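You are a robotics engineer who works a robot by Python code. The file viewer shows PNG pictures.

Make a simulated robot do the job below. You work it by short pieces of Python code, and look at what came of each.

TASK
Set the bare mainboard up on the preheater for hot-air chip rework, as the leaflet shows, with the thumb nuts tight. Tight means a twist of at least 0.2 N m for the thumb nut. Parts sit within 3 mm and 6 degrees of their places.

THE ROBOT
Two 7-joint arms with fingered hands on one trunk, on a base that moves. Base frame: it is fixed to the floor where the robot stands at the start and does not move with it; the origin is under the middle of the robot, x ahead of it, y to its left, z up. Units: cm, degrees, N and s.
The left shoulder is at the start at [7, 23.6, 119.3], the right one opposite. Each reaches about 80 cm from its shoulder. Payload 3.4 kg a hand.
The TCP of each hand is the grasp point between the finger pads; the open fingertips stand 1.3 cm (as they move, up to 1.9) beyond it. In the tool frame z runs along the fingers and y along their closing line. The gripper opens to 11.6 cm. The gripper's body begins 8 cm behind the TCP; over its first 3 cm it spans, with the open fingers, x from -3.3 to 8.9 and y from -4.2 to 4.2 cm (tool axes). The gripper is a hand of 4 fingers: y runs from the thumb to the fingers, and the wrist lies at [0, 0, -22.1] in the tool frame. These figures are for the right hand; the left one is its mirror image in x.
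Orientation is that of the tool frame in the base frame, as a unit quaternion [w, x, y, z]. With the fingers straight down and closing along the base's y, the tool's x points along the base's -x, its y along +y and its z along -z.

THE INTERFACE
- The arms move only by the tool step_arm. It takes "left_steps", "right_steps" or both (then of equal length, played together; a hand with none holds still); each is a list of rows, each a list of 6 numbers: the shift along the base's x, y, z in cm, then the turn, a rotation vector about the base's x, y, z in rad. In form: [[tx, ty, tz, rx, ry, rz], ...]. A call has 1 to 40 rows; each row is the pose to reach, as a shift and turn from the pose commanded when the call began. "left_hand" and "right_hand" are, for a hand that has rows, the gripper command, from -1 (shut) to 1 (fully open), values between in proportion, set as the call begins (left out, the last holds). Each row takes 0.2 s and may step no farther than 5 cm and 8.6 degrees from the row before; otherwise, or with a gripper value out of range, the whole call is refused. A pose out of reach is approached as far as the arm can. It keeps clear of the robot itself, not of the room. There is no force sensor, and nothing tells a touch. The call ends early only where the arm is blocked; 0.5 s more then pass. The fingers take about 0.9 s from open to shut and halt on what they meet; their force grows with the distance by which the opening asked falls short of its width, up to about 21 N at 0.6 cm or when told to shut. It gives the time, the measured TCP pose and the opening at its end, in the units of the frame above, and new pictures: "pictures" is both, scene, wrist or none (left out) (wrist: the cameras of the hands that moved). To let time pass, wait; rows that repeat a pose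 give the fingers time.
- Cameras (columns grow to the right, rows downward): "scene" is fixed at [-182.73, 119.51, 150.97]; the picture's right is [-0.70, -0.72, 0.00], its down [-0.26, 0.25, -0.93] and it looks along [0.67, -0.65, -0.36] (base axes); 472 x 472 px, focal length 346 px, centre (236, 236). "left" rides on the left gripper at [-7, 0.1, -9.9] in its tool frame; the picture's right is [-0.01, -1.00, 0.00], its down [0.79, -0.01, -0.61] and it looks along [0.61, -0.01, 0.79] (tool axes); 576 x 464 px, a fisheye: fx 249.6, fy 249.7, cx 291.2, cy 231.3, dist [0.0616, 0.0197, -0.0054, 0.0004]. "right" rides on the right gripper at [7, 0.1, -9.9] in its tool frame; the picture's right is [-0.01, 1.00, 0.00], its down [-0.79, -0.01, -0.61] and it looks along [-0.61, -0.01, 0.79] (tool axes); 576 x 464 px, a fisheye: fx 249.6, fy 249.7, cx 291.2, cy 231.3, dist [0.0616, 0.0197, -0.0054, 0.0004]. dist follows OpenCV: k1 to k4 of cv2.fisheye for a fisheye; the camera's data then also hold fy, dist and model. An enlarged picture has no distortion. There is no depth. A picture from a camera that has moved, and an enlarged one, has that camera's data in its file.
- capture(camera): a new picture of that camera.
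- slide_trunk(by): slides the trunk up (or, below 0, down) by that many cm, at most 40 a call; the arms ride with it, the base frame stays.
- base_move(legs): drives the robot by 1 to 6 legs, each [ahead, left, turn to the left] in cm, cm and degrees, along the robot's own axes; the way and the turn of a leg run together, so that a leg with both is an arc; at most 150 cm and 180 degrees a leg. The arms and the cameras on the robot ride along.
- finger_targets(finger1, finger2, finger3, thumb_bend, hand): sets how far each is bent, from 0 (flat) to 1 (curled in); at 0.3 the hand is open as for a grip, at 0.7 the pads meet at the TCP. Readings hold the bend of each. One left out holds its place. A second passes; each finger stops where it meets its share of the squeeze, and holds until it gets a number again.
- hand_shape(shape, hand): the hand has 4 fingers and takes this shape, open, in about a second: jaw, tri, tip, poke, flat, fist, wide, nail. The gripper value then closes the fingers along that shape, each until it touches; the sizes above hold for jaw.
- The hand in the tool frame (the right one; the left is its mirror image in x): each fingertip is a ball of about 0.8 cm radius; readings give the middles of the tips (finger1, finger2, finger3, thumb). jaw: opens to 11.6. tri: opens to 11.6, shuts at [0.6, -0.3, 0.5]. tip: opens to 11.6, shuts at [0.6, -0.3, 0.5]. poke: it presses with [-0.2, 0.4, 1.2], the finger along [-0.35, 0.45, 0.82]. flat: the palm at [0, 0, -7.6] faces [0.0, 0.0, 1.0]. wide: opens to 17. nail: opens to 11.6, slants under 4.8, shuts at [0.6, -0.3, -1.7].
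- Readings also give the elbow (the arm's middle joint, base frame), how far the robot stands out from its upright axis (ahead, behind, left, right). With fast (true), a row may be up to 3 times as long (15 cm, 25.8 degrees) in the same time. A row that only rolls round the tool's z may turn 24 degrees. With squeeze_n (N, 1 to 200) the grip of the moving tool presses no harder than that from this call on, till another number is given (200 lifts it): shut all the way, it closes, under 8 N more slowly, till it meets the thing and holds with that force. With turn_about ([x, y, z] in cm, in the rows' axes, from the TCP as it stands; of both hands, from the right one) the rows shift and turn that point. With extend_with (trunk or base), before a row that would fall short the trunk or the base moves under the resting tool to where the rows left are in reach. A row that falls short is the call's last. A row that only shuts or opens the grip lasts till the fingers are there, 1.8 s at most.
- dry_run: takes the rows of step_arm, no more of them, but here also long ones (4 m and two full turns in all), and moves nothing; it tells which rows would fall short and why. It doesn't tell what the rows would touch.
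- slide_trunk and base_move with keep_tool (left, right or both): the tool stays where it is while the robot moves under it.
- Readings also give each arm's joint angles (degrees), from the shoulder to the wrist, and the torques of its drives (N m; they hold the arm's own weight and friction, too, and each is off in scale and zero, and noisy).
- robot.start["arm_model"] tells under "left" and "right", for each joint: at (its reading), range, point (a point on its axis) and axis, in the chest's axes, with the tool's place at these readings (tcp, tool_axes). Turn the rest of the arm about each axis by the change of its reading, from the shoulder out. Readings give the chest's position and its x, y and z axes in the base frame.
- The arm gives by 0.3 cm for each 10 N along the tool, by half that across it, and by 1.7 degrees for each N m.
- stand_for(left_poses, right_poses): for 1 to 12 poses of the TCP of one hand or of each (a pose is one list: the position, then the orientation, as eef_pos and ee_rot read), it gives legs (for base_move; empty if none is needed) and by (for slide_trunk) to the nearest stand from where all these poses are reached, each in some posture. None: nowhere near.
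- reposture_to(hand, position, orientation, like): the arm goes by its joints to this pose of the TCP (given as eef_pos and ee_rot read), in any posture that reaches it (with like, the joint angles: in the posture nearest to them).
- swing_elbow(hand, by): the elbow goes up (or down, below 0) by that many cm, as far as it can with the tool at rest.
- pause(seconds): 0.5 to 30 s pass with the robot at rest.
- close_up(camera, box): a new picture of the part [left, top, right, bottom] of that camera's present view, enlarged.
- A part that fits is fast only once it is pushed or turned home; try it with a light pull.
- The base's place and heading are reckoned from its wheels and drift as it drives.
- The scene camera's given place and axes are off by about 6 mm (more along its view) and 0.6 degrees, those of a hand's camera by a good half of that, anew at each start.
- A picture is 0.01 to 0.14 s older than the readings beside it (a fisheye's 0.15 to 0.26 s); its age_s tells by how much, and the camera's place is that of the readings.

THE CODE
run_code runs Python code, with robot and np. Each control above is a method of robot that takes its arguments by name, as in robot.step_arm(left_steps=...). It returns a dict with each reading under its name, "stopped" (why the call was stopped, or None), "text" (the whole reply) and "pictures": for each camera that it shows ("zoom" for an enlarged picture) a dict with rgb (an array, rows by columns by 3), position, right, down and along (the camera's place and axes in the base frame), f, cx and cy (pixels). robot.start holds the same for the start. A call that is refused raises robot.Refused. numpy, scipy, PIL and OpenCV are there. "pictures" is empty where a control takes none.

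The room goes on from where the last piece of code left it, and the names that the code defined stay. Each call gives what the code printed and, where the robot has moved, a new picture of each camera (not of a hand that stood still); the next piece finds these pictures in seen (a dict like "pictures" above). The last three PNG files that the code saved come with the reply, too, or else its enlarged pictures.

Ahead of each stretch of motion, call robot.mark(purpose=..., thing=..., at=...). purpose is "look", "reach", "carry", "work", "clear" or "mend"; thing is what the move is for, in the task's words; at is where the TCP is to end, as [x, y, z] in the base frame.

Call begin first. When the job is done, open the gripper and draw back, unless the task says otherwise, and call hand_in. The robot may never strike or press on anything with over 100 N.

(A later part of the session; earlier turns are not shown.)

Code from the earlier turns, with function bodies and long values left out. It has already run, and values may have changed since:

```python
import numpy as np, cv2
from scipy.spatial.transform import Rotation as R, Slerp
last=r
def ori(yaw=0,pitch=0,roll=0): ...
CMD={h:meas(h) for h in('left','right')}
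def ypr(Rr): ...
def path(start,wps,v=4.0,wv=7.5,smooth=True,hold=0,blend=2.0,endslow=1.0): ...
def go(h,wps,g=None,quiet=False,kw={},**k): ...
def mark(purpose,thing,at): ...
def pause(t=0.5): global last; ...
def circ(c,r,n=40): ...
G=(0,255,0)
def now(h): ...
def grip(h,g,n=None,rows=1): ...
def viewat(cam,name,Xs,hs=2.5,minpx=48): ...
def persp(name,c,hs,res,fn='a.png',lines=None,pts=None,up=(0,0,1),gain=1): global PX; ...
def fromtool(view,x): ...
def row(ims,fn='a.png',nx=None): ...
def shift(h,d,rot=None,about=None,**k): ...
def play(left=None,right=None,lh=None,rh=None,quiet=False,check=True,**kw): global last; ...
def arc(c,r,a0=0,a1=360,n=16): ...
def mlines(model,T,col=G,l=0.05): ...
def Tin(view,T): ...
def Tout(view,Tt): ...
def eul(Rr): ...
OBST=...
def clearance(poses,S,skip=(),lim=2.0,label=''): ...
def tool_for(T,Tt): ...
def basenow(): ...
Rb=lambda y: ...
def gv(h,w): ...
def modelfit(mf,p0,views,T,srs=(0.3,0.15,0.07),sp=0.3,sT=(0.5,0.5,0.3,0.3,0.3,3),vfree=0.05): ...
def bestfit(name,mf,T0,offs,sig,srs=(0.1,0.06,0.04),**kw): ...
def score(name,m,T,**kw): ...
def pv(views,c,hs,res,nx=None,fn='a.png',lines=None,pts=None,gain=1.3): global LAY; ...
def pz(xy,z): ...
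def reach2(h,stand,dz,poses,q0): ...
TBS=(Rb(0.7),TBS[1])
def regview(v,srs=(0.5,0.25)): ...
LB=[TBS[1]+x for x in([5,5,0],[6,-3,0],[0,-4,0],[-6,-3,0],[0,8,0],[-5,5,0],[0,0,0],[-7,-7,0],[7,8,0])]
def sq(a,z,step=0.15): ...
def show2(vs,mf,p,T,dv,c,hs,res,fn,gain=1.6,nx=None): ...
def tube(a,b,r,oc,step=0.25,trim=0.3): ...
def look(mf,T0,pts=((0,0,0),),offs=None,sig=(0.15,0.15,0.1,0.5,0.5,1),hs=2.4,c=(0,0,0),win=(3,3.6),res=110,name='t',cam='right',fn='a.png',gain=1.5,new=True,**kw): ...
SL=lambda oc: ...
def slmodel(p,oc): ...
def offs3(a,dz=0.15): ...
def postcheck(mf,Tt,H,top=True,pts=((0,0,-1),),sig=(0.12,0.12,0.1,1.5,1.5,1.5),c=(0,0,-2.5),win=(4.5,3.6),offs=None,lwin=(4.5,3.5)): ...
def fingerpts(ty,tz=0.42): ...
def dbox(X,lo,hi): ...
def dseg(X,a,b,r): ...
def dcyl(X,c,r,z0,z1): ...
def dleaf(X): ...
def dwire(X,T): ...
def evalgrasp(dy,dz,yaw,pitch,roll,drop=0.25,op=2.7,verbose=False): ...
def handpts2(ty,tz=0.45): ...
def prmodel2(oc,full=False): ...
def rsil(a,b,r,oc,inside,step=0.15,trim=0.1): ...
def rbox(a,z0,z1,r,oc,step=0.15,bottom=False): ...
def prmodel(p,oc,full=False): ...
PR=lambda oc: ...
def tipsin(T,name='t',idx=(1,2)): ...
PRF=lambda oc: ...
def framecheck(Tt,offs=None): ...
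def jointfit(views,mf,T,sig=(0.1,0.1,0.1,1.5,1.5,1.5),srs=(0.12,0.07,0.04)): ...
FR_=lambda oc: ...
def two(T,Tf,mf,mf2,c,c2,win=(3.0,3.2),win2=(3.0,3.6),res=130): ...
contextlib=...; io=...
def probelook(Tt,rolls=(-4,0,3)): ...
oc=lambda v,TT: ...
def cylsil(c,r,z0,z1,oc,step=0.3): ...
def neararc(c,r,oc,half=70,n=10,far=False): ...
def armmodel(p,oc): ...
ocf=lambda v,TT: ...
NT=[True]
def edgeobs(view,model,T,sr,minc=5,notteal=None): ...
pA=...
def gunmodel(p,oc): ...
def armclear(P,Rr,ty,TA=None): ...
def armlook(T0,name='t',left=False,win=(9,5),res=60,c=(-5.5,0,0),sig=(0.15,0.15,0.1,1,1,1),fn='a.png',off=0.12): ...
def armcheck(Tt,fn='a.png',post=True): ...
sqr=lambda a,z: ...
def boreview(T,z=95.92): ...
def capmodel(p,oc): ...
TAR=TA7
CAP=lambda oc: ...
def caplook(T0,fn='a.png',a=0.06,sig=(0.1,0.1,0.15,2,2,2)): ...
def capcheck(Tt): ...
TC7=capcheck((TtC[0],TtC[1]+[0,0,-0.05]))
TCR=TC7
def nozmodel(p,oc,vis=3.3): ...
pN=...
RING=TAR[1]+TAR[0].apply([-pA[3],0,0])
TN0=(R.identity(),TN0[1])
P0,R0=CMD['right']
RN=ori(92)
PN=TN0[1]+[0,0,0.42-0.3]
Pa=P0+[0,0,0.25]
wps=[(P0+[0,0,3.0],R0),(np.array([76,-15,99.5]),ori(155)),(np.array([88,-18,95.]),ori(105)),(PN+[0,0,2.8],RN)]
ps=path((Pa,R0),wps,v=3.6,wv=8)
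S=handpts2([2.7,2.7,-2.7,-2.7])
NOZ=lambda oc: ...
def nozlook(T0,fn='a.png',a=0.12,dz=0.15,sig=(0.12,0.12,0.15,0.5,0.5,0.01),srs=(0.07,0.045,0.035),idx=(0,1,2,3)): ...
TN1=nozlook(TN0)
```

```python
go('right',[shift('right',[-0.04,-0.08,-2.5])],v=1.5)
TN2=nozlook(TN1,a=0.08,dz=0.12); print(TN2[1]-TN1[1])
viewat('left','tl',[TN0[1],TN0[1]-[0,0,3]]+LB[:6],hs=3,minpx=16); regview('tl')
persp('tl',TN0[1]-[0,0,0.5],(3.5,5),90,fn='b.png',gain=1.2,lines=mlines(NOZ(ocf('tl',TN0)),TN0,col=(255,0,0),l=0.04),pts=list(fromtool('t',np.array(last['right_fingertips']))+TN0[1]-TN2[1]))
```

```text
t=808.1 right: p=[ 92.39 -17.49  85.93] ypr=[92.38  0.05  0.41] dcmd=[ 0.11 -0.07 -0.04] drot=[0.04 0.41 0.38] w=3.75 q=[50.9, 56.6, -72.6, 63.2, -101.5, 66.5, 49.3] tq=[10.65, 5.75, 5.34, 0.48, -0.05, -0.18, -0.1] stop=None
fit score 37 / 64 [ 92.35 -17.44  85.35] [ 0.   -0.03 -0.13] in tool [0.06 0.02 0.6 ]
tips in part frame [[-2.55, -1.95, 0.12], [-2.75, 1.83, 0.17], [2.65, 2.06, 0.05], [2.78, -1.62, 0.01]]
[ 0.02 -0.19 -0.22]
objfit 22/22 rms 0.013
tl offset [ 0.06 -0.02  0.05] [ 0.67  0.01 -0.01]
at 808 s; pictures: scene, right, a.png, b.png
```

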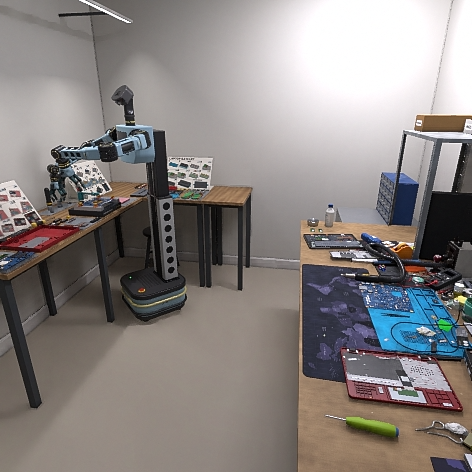

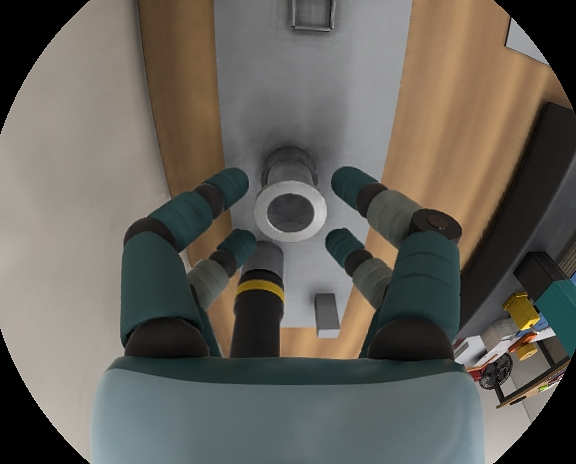

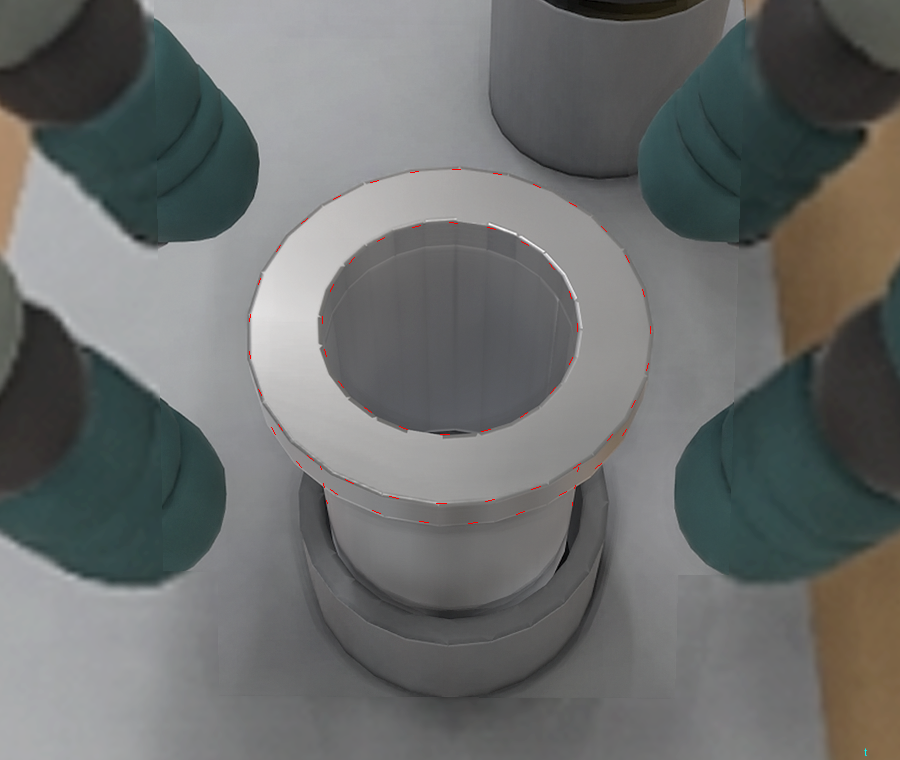

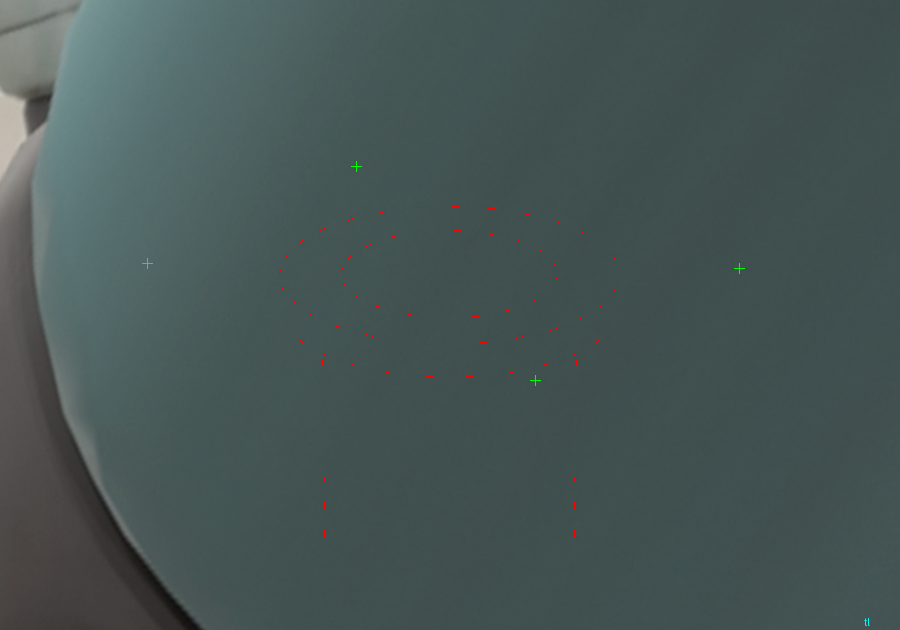

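```python
P0,R0=CMD['right']; P1=P0+[-0.02,-0.09,-0.33]
play(right=[(P1,R0),(P1,R0)],quiet=True)
grip('right',-1,7); pause(0.7); print(last['right_fingertips'])
TN3=nozlook((R.identity(),TN2[1]+[0,0,0.05]),a=0.06,dz=0.12,sig=(0.1,0.1,0.15,1.5,1.5,0.01),fn=None); TtN=Tin('t',TN3)
mark('carry','nozzle',RING+[0,0,1])
go('right',[(P1+[0,0,1.2],R0)],v=0.7)
TN4=nozlook(Tout(now('right'),TtN),a=0.06,dz=0.12,sig=(0.1,0.1,0.15,1.5,1.5,0.01)); TtN=Tin('t',TN4); print(TtN[1],eul(TtN[0]),last['right_fingertips'])
```

```text
grip 1.36 [[1.91, 0.94, 0.3], [-1.96, 0.91, 0.3], [-1.94, -0.86, 0.28], [1.86, -1.06, 0.32]] [0.69, 0.7, 0.7, 0.65] None
[[1.86, 0.93, 0.32], [-1.84, 0.77, 0.22], [-1.91, -0.78, 0.2], [1.93, -0.96, 0.37]]
fit score 8 / 64 [ 92.25 -17.46  85.53] [-0.    0.15 -0.67] in tool [-0.07  0.12 -0.22]
tips in part frame [[-0.73, -1.96, -0.57], [-0.72, 1.75, -0.42], [0.82, 1.88, -0.4], [1.16, -1.95, -0.62]]
t=812.6 right: p=[ 92.29 -17.6   86.83] ypr=[92.38  0.05  0.41] dcmd=[ 0.03 -0.09 -0.01] drot=[0.04 0.41 0.38] w=1.05 q=[51.1, 58.0, -72.4, 65.6, -101.6, 67.4, 50.2] tq=[11.27, 5.16, 5.31, 0.11, 0.1, -0.09, -0.14] stop=None
fit score 15 / 66 [ 92.32 -17.23  87.11] [-0.02  0.28 -1.48] in tool [-0.19 -0.   -0.44]
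tips in part frame [[-0.85, -2.07, -0.82], [-0.84, 1.63, -0.62], [0.7, 1.69, -0.68], [1.04, -2.06, -0.87]]
[-0.19 -0.   -0.44] [-87.72   0.01 178.38] [[1.86, 0.93, 0.32], [-1.84, 0.77, 0.22], [-1.84, -0.77, 0.29], [1.93, -0.96, 0.37]]
at 813 s; pictures: scene, right, a.png
```

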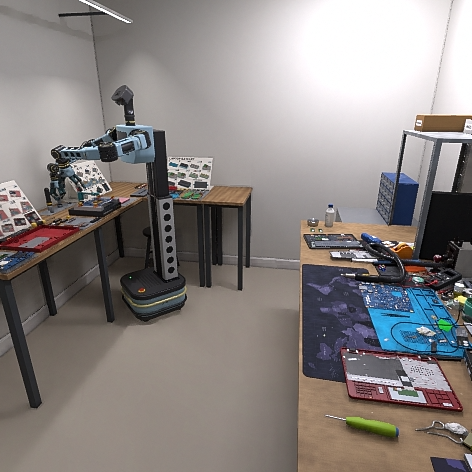

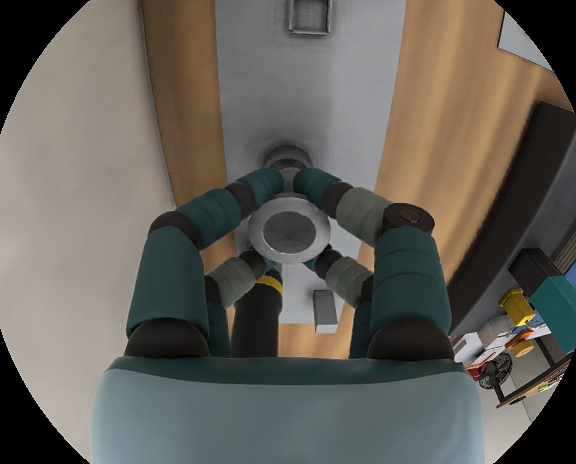

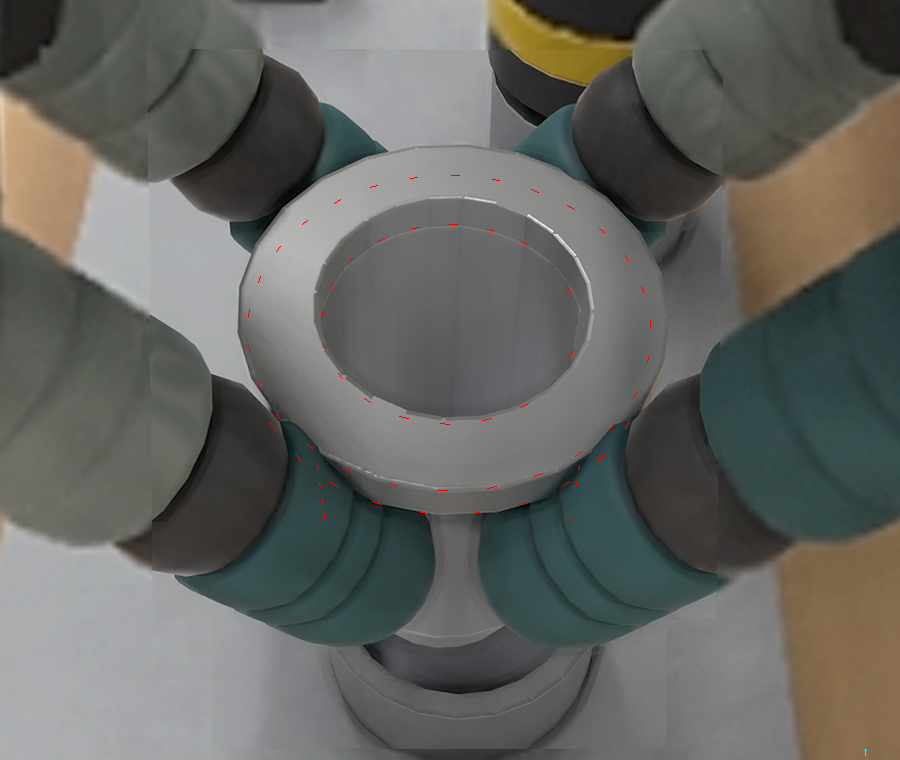

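```python
NOZT=lambda oc:nozmodel(pN,oc)[:58]
T0=Tout('t',(TtN[0],np.array([0.05,0,-1.2])))
T0=(R.identity(),T0[1])
TN4,m=bestfit('t',NOZT,T0,[[x,y,z] for x in(-0.08,0.08) for y in(-0.2,0,0.2) for z in(-0.3,-0.15,0,0.15,0.3)],(0.1,0.15,0.2,3,3,0.01),srs=(0.12,0.07,0.04)); tipsin(TN4,idx=(0,1,2,3)); TtN=Tin('t',TN4)
L=mlines(m,TN4,col=(255,0,0),l=0.04)+[(TN4[0].apply(circ([0,0,-z],r))+TN4[1],c) for z,r,c in((4.0,1.41,G),(5.35,1.2,(0,255,255)))]
viewat('right','t2',[TN4[1],TN4[1]-[0,0,4.5]],hs=2.0,minpx=20)
persp('t',TN4[1]-[0,0,2],(4.2,4.0),130,gain=1.3,lines=L)
```

```text
fit score 36 / 58 [ 92.36 -17.62  87.87] [0.01 1.57 0.74] in tool [ 0.19 -0.02 -1.2 ]
tips in part frame [[-0.85, -1.72, -1.52], [-0.84, 1.98, -1.46], [0.7, 2.04, -1.5], [1.04, -1.72, -1.53]]
at 813 s; pictures: a.png
```

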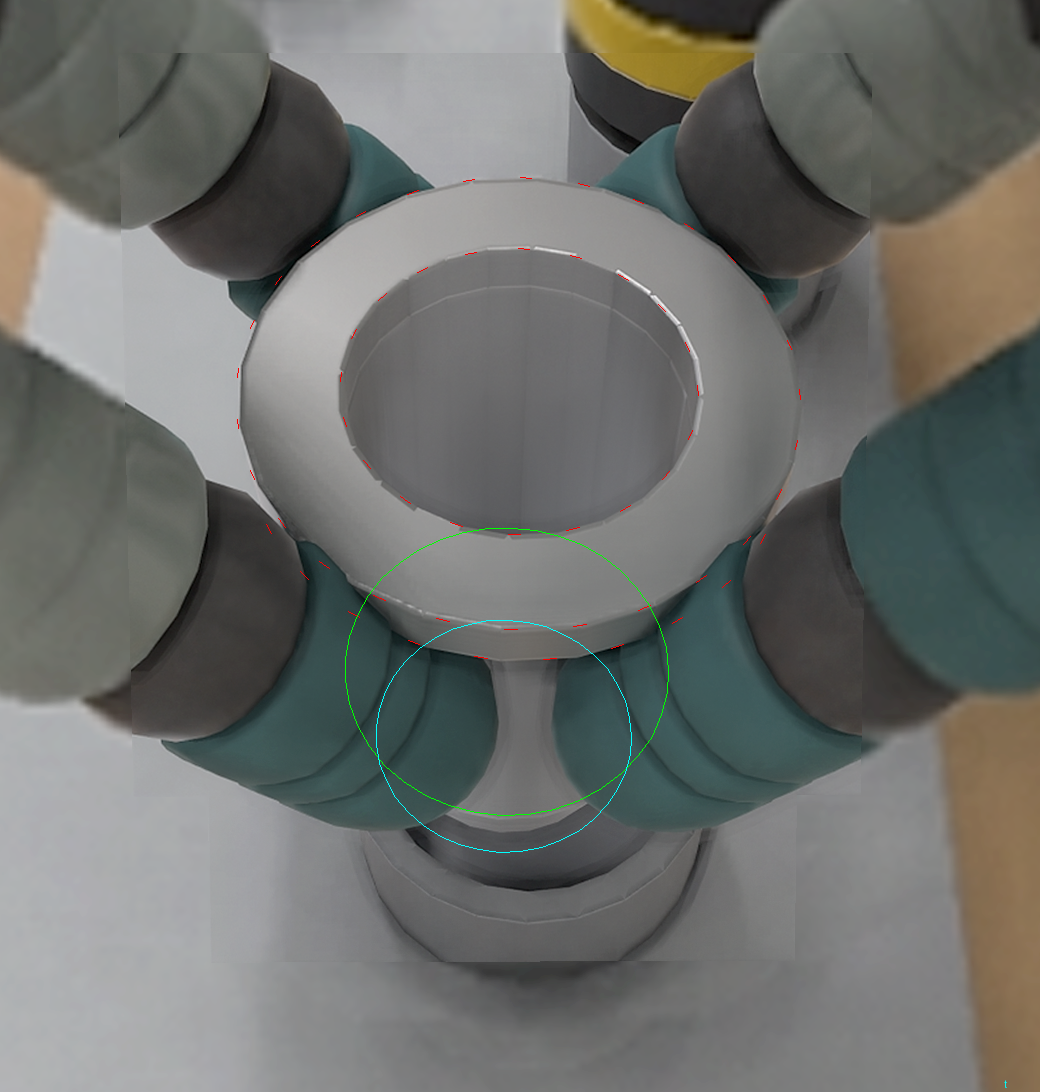

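```python
HN=5.37
TtN=Tin('t',(R.from_euler('ZYX',[0,0.5,0.3],degrees=True),TN4[1]))
Ph,Rh=tool_for((Rb(-2),RING+[0,0,0.75+HN]),TtN); print(Ph,ypr(Rh))
P0,R0=CMD['right']
wps=[(P0+[0,0,3.0],R0),(np.array([84,-17,99.5]),Rh),(np.array([71,-13.5,102.6]),Rh),(np.array([61.5,-12.4,100.6]),Rh),(Ph,Rh)]
ps=path(CMD['right'],wps,v=3.2,blend=1.5)
NP=np.array([[0,0,-z,1.42] for z in np.linspace(0.5,HN-1.42,5)]+[[1.2*np.cos(a),1.2*np.sin(a),-HN,0.02] for a in np.linspace(0,6.28,9)]); NPt=np.c_[TtN[0].apply(NP[:,:3])+TtN[1],NP[:,3]]
OBST.pop('nozzle',None); OBST['nholder']=([90.5,-19.1,80],[94.1,-15.55,82.2])
clearance(ps,NPt,skip=('table',),lim=3); clearance(ps,handpts2([0.9,0.9,-0.9,-0.9]),skip=('table',),lim=3)
play(right=ps)
def bview2(pts,ptsl):
    viewat('right','t',list(pts)+[TBS[1]+x for x in([5,5,0],[6,-3,0],[5,-7,0],[0,8,0],[0,-8,0],[7,8,0],[6,-8,0],[-5,5,0],[-5,-5,0],[-5,0,0],[0,-4,0])],hs=2.4,minpx=28); regview('t')
    viewat('left','tl',list(ptsl)+LB[:6],hs=2.6,minpx=24); regview('tl')
T0=Tout(now('right'),TtN)
bview2([T0[1],T0[1]-[0,0,4.5],RING,RING+[3,0,0]],[T0[1],T0[1]-[0,0,3.5],RING,RING+[4,0,0],TCR[1]])
AM=lambda oc:armmodel(pA,oc)
T0=Tout('t',TtN)
row([persp(v,RING+[0,0,2.6],(5.2,3.6),105,fn=None,gain=1.3,lines=mlines(NOZ(ocf(v,T0)),T0,col=(255,0,0),l=0.03)+mlines(AM(ocf(v,TAR)),TAR,l=0.03)) for v in('t','tl')])
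```

```text
[ 58.34 -12.37  98.27] [90.26 -0.17 -0.21]
 clearances (cm,row): {'nholder': (1.23, 0), 'capP': (1.74, 9), 'post': (2.13, 9), 'armB': (1.07, 15), 'armR': (0.68, 15)}
 clearances (cm,row): {'gun': (2.89, 0)}
t=816.4 right: p=[ 58.11 -12.64  98.13] ypr=[90.22 -0.41  0.05] dcmd=[-0.24 -0.26 -0.14] drot=[-0.24  0.25 -0.03] w=1.05 q=[52.2, 60.4, -79.4, 140.2, -118.9, 89.7, 123.9] tq=[6.66, 2.08, 4.22, 2.08, -0.04, -0.04, -0.09] stop=None
objfit 20/20 rms 0.006
t offset [ 0.05 -0.16 -0.11] [0.69 0.1  0.09]
objfit 24/24 rms 0.013
tl offset [ 0.07 -0.01  0.04] [ 0.68  0.02 -0.03]
at 816 s; pictures: scene, right, a.png
```

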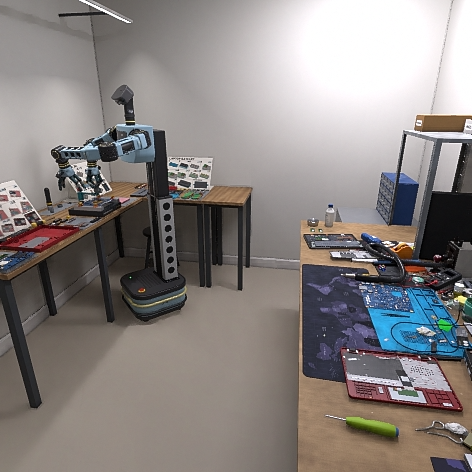

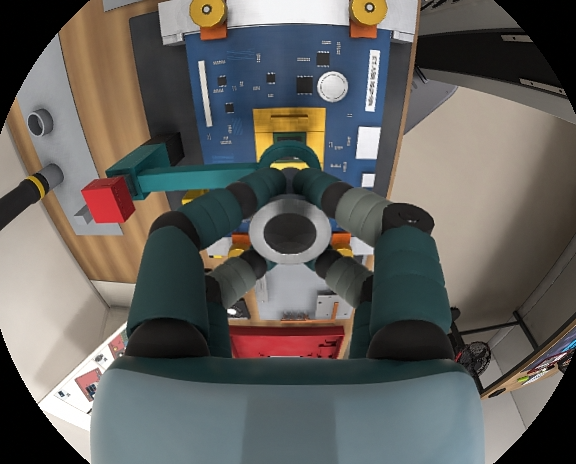

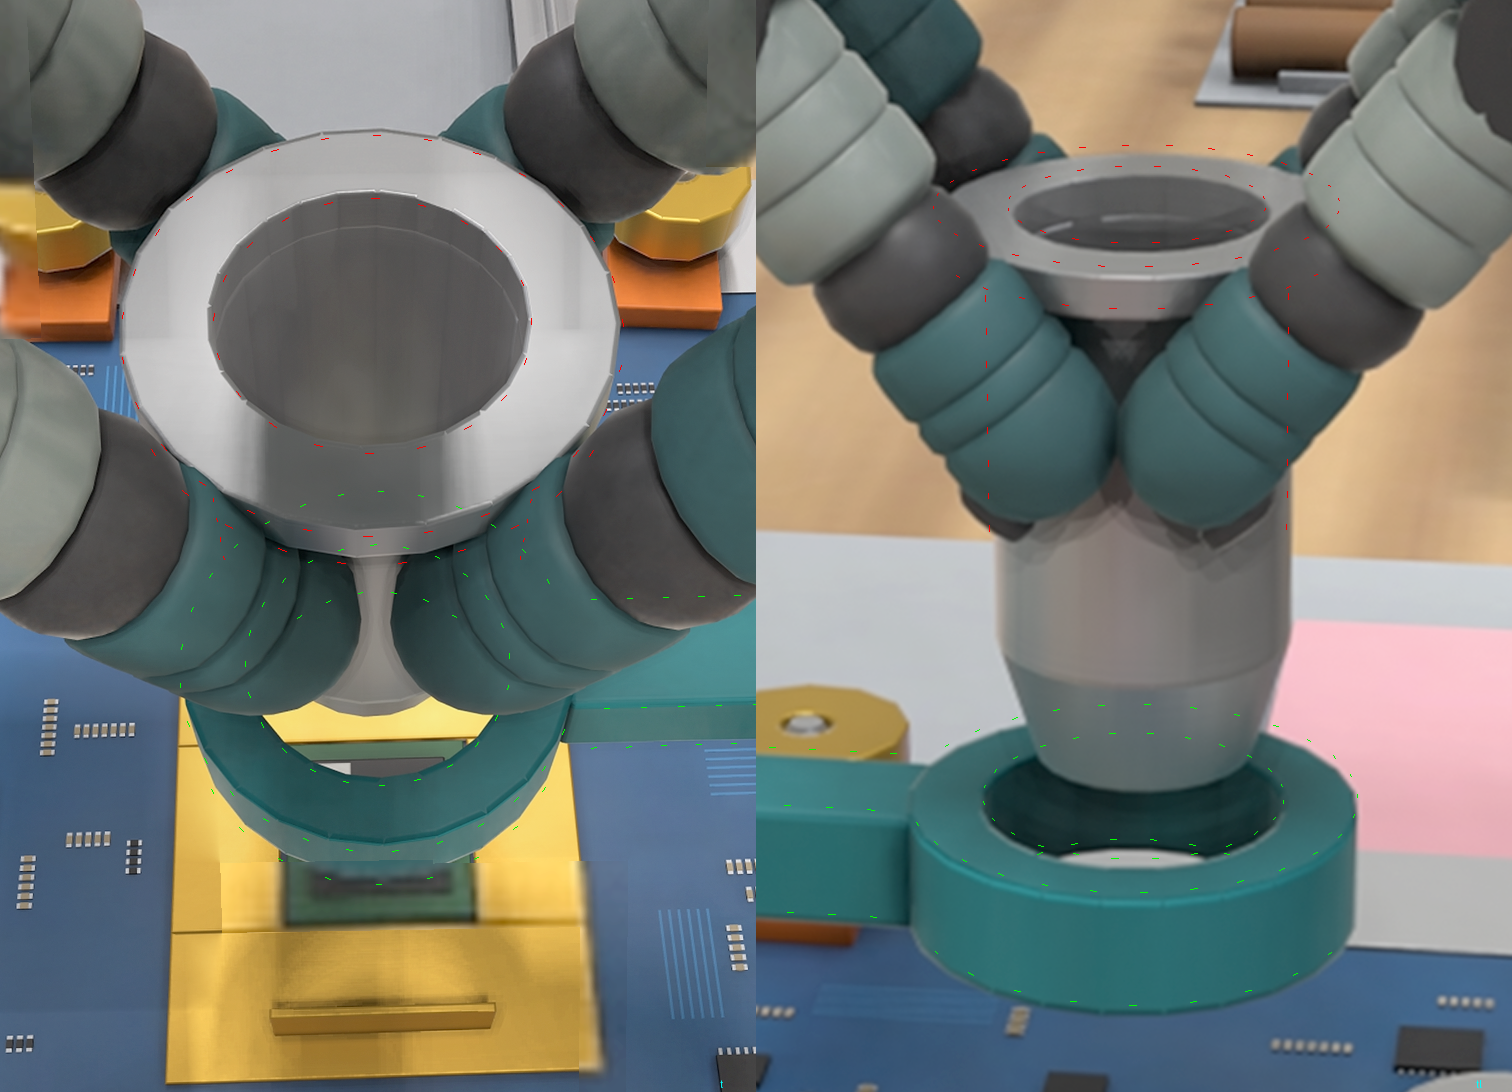

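```python
NT[0]=False
TAR2=jointfit(['t','tl'],AM,(R.from_euler('y',-0.35,degrees=True)*TAR[0],TAR[1]),sig=(0.05,0.05,0.05,0.5,0.5,0.7),srs=(0.1,0.06,0.04)); NT[0]=True
RING=TAR2[1]+TAR2[0].apply([-pA[3],0,0]); print('ring',RING,eul(TAR2[0]))
def noz2(oc,p=None):
    rf,tf,rb,ri=pN; Hb,Ht,rt=(4.08,5.37,1.1) if p is None else p
    m=arc([0,0,0],rf,0,360,28)+arc([0,0,0],ri,0,360,20)+neararc([0,0,-tf],rf,oc,35,7)
    el=oc[2]/np.hypot(*oc[:2])
    if el<0.8: m+=cylsil([0,0],rb,-2.7,-Hb,oc,0.15)+neararc([0,0,-Ht],rt,oc,65,12)+neararc([0,0,-Hb],rb,oc,70,12)
    else: m+=neararc([0,0,-Hb],rb,oc,22,6)
    return m
pq,TN5,dv=modelfit(lambda p,oc:noz2(oc,p),[4.08,5.37,1.1],['t','tl'],(T0[0],T0[1]+[-0.03,0.06,-0.06]),srs=(0.12,0.07,0.04),sp=0.15,sT=(0.1,0.1,0.1,1.5,1.5,0.01),vfree=0.02)
for z in(0,pq[0],pq[1]): print(z,TN5[1]+TN5[0].apply([0,0,-z])-RING)
NOZ2=lambda oc:noz2(oc,pq)
row([persp(v,RING+[0,0,2.6],(5.2,3.6),105,fn=None,gain=1.3,lines=mlines(NOZ2(ocf(v,TN5)),TN5,col=(255,0,0),l=0.03)+mlines(AM(ocf(v,TAR2)),TAR2,l=0.03)) for v in('t','tl')])
```

```text
joint [-0.01  0.01 -0.01  0.44  0.17 -0.44] [(170, 219), (194, 256)]
ring [ 58.35 -12.46  93.3 ] [ 0.22 -0.31  0.16]
p [4.19 5.37 1.1 ] T [ 58.28 -12.42  99.32] [-2.09  0.31 -0.18] inl [(47, 49), (63, 66)] dv [[0.01, 0.0, 0.0], [-0.01, -0.0, -0.0]]
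0 [-0.07  0.04  6.02]
4.1890014314039306 [-0.09  0.03  1.83]
5.37 [-0.1   0.02  0.65]
at 816 s; pictures: a.png
```

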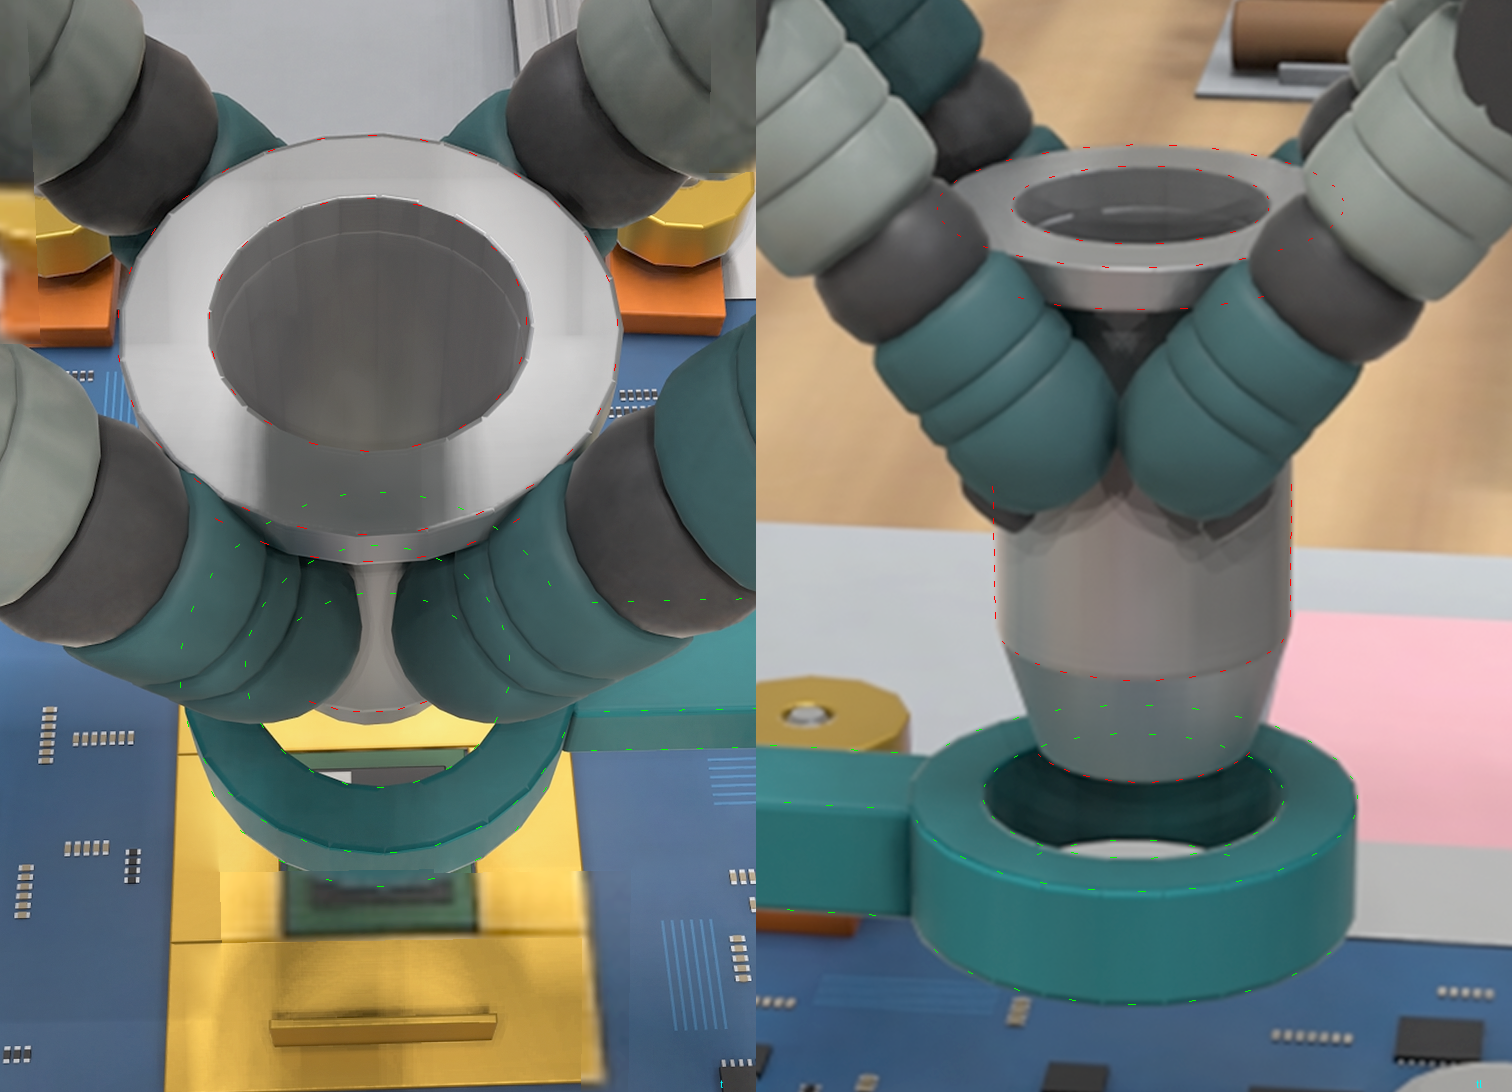

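```python
TtN=Tin('t',TN5)
go('right',[shift('right',[0.09,-0.03,-0.8]),shift('right',[0.09,-0.03,-3.1])],v=0.7,blend=0.3)
def nozcheck(T0,offs=((0,0,0),),mf=None):
    bview2([T0[1],RING,RING+[3,0,0]],[T0[1],RING,RING-[0,0,3],RING+[4,0,0]])
    mf=mf or NOZ2; best=[]
    for d in offs:
        with contextlib.redirect_stdout(io.StringIO()): T=jointfit(['t','tl'],mf,(T0[0],T0[1]+d),sig=(0.1,0.1,0.15,2,2,0.01),srs=(0.15,0.08,0.04))
        best.append((sum(score(v,mf(ocf(v,T)),T) for v in('t','tl')),T))
    best.sort(key=lambda x:-x[0]); T=best[0][1]; print('score',best[0][0],'flange top rel ring',T[1]-RING,eul(T[0]))
    row([persp(v,RING+[0,0,0.3],(5.2,3.8),100,fn=None,gain=1.3,lines=mlines(mf(ocf(v,T)),T,col=(255,0,0),l=0.03)+mlines(AM(ocf(v,TAR2)),TAR2,l=0.03)) for v in('t','tl')]); return T
TN6=nozcheck((TN5[0],TN5[1]+[0.09,-0.03,-3.1]),[(0,0,z) for z in(-0.15,0,0.15)]); print(last['right_fingertips'])
```

```text
t=818.3 right: p=[ 58.42 -12.6   95.32] ypr=[90.22 -0.36  0.2 ] dcmd=[-0.02 -0.2   0.15] drot=[-0.19  0.41 -0.03] w=0.94 q=[49.3, 59.6, -81.8, 136.8, -123.5, 86.3, 122.5] tq=[6.8, 2.55, 3.9, 1.36, -0.3, -0.41, -0.08] stop=None
objfit 19/19 rms 0.006
t offset [-0.03 -0.01 -0.05] [ 0.75 -0.03  0.08]
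objfit 23/23 rms 0.013
tl offset [ 0.05 -0.01  0.04] [ 0.67  0.02 -0.03]
score 17 flange top rel ring [0.08 0.01 3.1 ] [-2.09 -0.7  -1.22]
[[1.84, 0.7, 0.21], [-1.88, 0.62, 0.13], [-1.85, -0.71, 0.19], [1.88, -0.78, 0.22]]
at 818 s; pictures: scene, right, a.png
```

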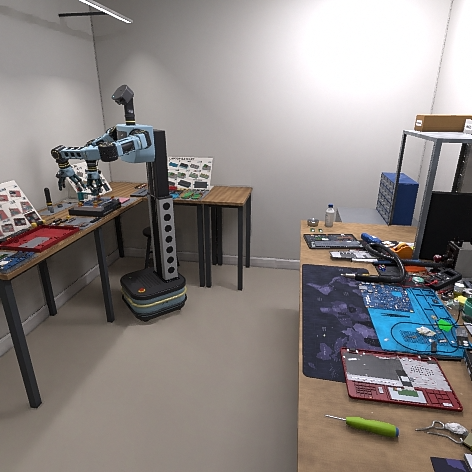

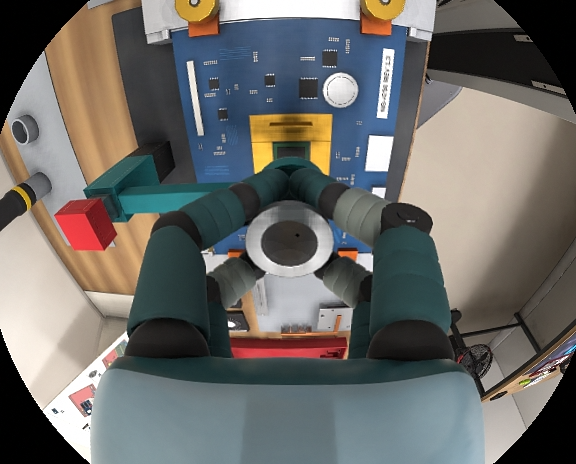

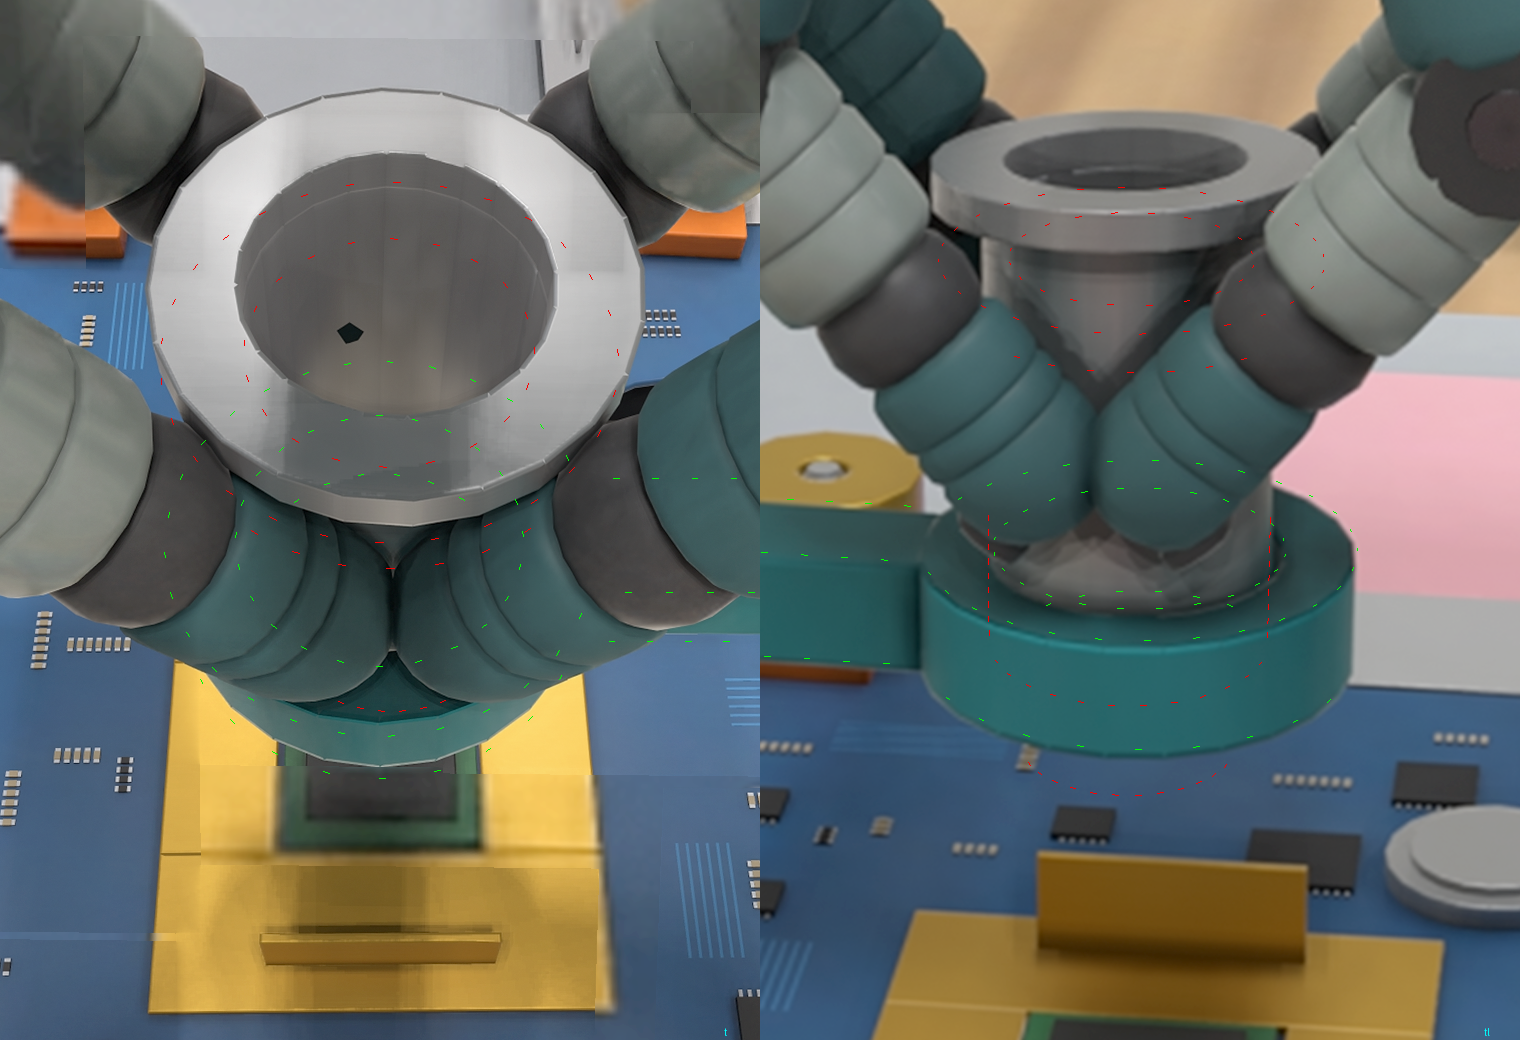

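```python
def noz3(oc):
    rf,tf,rb,ri=pN
    m=arc([0,0,0],rf,0,360,28)+arc([0,0,0],ri,0,360,20)+neararc([0,0,-tf],rf,oc,50,10)
    if oc[2]/np.hypot(*oc[:2])<0.8: m+=cylsil([0,0],rb,-0.6,-1.3,oc,0.15)+cylsil([0,0],rb,-3.5,-4.1,oc,0.12)
    return m
def ringfit(T0):
    NT[0]=False
    try: T=jointfit(['t','tl'],AM,T0,sig=(0.04,0.04,0.04,0.5,0.5,0.8),srs=(0.12,0.07,0.04))
    finally: NT[0]=True
    print('ring',T[1]+T[0].apply([-pA[3],0,0]),eul(T[0])); return T
TAR3=ringfit(TAR2); RG=TAR3[1]+TAR3[0].apply([-pA[3],0,0])
best=[]
for d in [(x,y,z) for x in(0.1,0.2) for y in(0,0.15) for z in(4.05,4.2)]:
    with contextlib.redirect_stdout(io.StringIO()): T=jointfit(['t','tl'],noz3,(R.identity(),RING+d),sig=(0.1,0.1,0.15,2,2,0.01),srs=(0.15,0.08,0.04))
    best.append((sum(score(v,noz3(ocf(v,T)),T) for v in('t','tl')),T))
best.sort(key=lambda x:-x[0])
for s,T in best[:3]: print(s,T[1]-RG,eul(T[0]),'step',T[1]+T[0].apply([0,0,-4.19])-RG)
TN6=best[0][1]
row([persp(v,RING+[0,0,1.8],(4.2,3.2),135,fn=None,gain=1.3,lines=mlines(noz3(ocf(v,TN6)),TN6,col=(255,0,0),l=0.03)+mlines(AM(ocf(v,TAR3)),TAR3,l=0.03)) for v in('t','tl')])
```

```text
joint [-0.01  0.03  0.01 -0.15 -0.11 -0.54] [(166, 196), (147, 189)]
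ring [ 58.34 -12.32  93.3 ] [-0.32 -0.42  0.01]
86 [ 0.15 -0.24  4.08] [0.03 0.83 4.26] step [ 0.09  0.07 -0.1 ]
85 [ 0.15 -0.24  4.08] [0.03 0.84 4.27] step [ 0.09  0.07 -0.09]
85 [ 0.16 -0.24  4.08] [0.03 0.85 4.27] step [ 0.09  0.07 -0.1 ]
at 818 s; pictures: a.png
```

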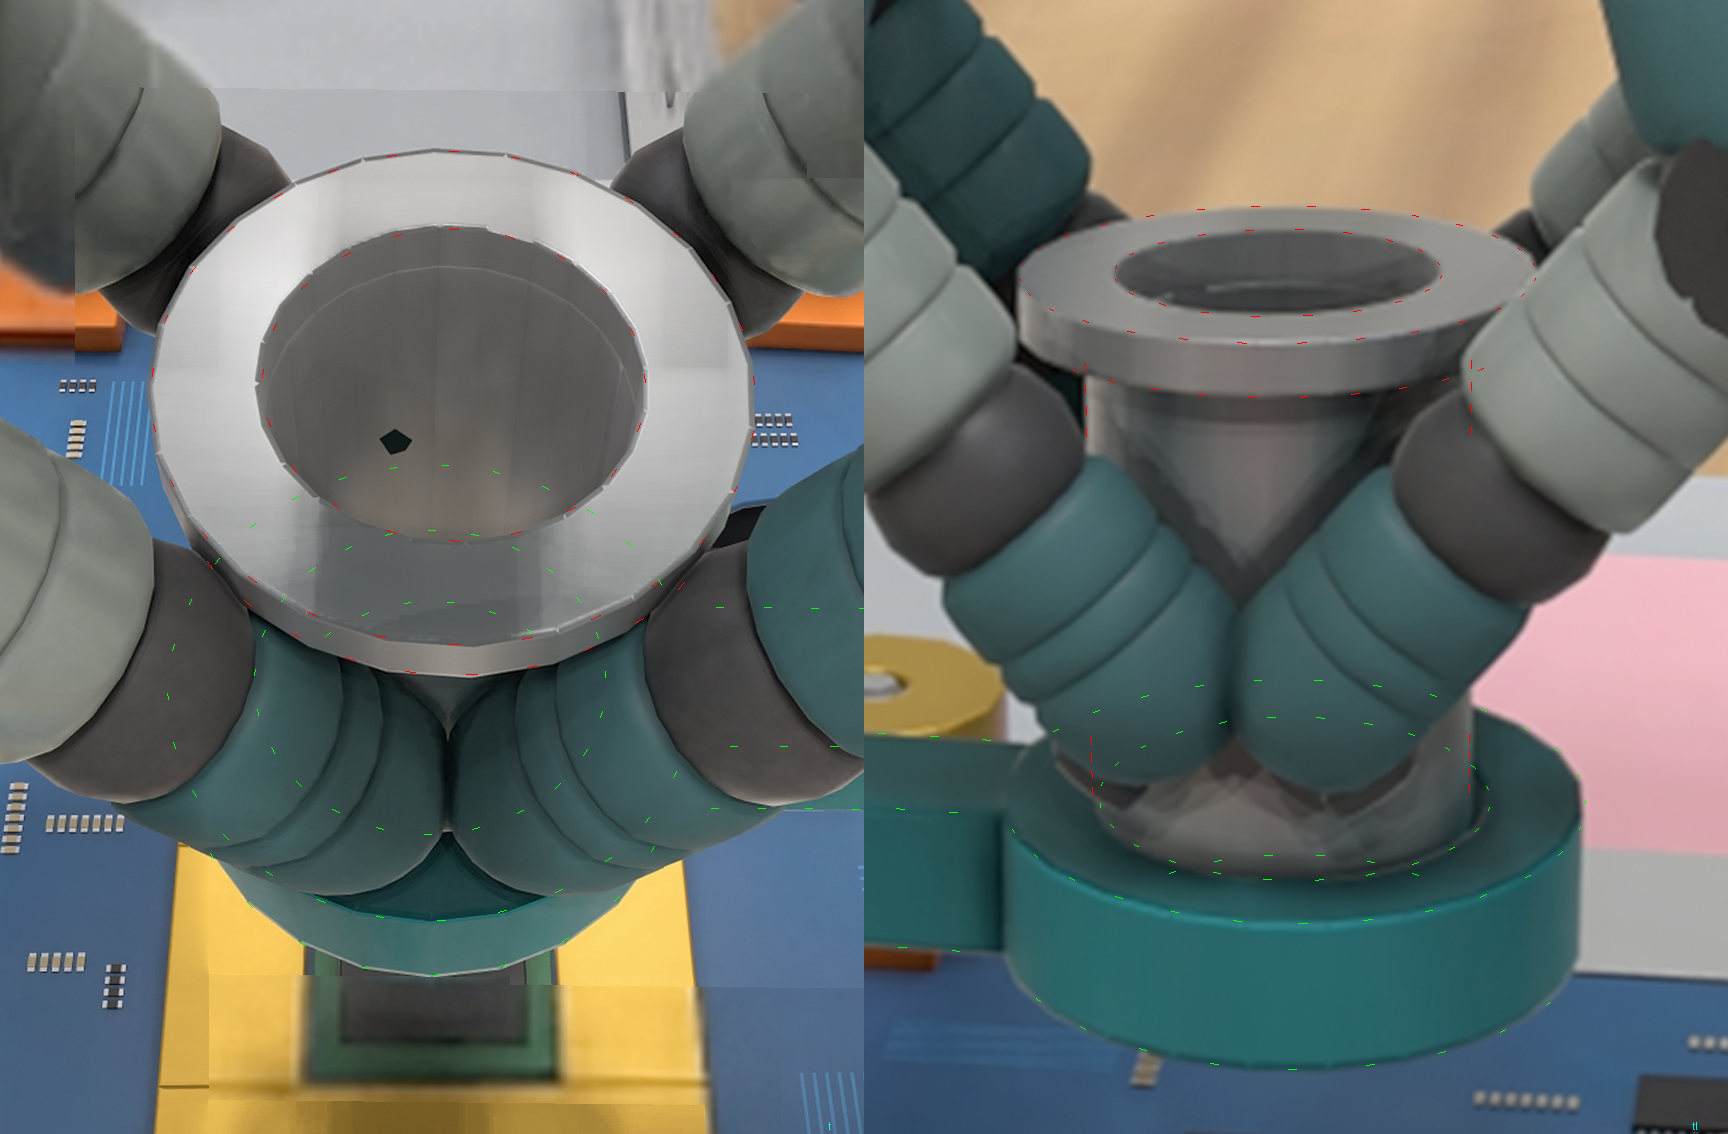

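```python
TtN=Tin('t',TN6); stp=TN6[1]+TN6[0].apply([0,0,-4.19])
tg=shift('right',[-0.09,-0.07,0.25],rot=[-3.8,-0.7,0],about=stp)
mark('mend','nozzle',tg[0])
go('right',[tg],v=0.3,wv=2)
def nozcheck(Tt,dzs=(-0.1,0.1),T0=None):
    global TAR3,RG
    T0=Tout(now('right'),Tt) if T0 is None else T0
    bview2([T0[1],RING,RING+[3,0,0]],[T0[1],RING,RING-[0,0,3],RING+[4,0,0]])
    TAR3=ringfit(TAR3); RG=TAR3[1]+TAR3[0].apply([-pA[3],0,0]); T0=Tout('t',Tt) if Tt is not None else T0; best=[]
    for d in [(0,y,z) for y in(-0.08,0.08) for z in dzs]:
        with contextlib.redirect_stdout(io.StringIO()): T=jointfit(['t','tl'],noz3,(T0[0],T0[1]+d),sig=(0.1,0.1,0.15,2,2,0.01),srs=(0.15,0.08,0.04))
        best.append((sum(score(v,noz3(ocf(v,T)),T) for v in('t','tl')),T))
    best.sort(key=lambda x:-x[0]); s,T=best[0]; print(s,'top',T[1]-RG,eul(T[0]),'step',T[1]+T[0].apply([0,0,-4.19])-RG)
    row([persp(v,RING+[0,0,0.8],(4.8,3.4),115,fn=None,gain=1.3,lines=mlines(noz3(ocf(v,T)),T,col=(255,0,0),l=0.03)+mlines(AM(ocf(v,TAR3)),TAR3,l=0.03)) for v in('t','tl')]); return T
TN7=nozcheck(TtN)
```

```text
t=820.0 right: p=[ 58.19 -12.5   95.47] ypr=[90.15 -4.14 -0.71] dcmd=[-0.13 -0.16  0.04] drot=[-0.17  0.18 -0.1 ] w=0.96 q=[50.4, 55.9, -82.0, 134.7, -121.6, 91.3, 123.7] tq=[6.98, 2.98, 4.53, 2.64, 0.03, -0.17, -0.16] stop=None
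objfit 17/17 rms 0.006
t offset [ 0.09 -0.39  0.02] [ 0.82 -0.06 -0.04]
objfit 24/24 rms 0.013
tl offset [ 0.06 -0.    0.04] [ 0.68  0.01 -0.03]
joint [-0.01  0.01  0.01 -0.06 -0.04  0.32] [(171, 195), (145, 190)]
ring [ 58.33 -12.37  93.3 ] [-0.   -0.46 -0.05]
88 top [0.05 0.1  4.21] [-0.02 -0.27  0.16] step [0.07 0.12 0.02]
at 820 s; pictures: scene, right, a.png
```

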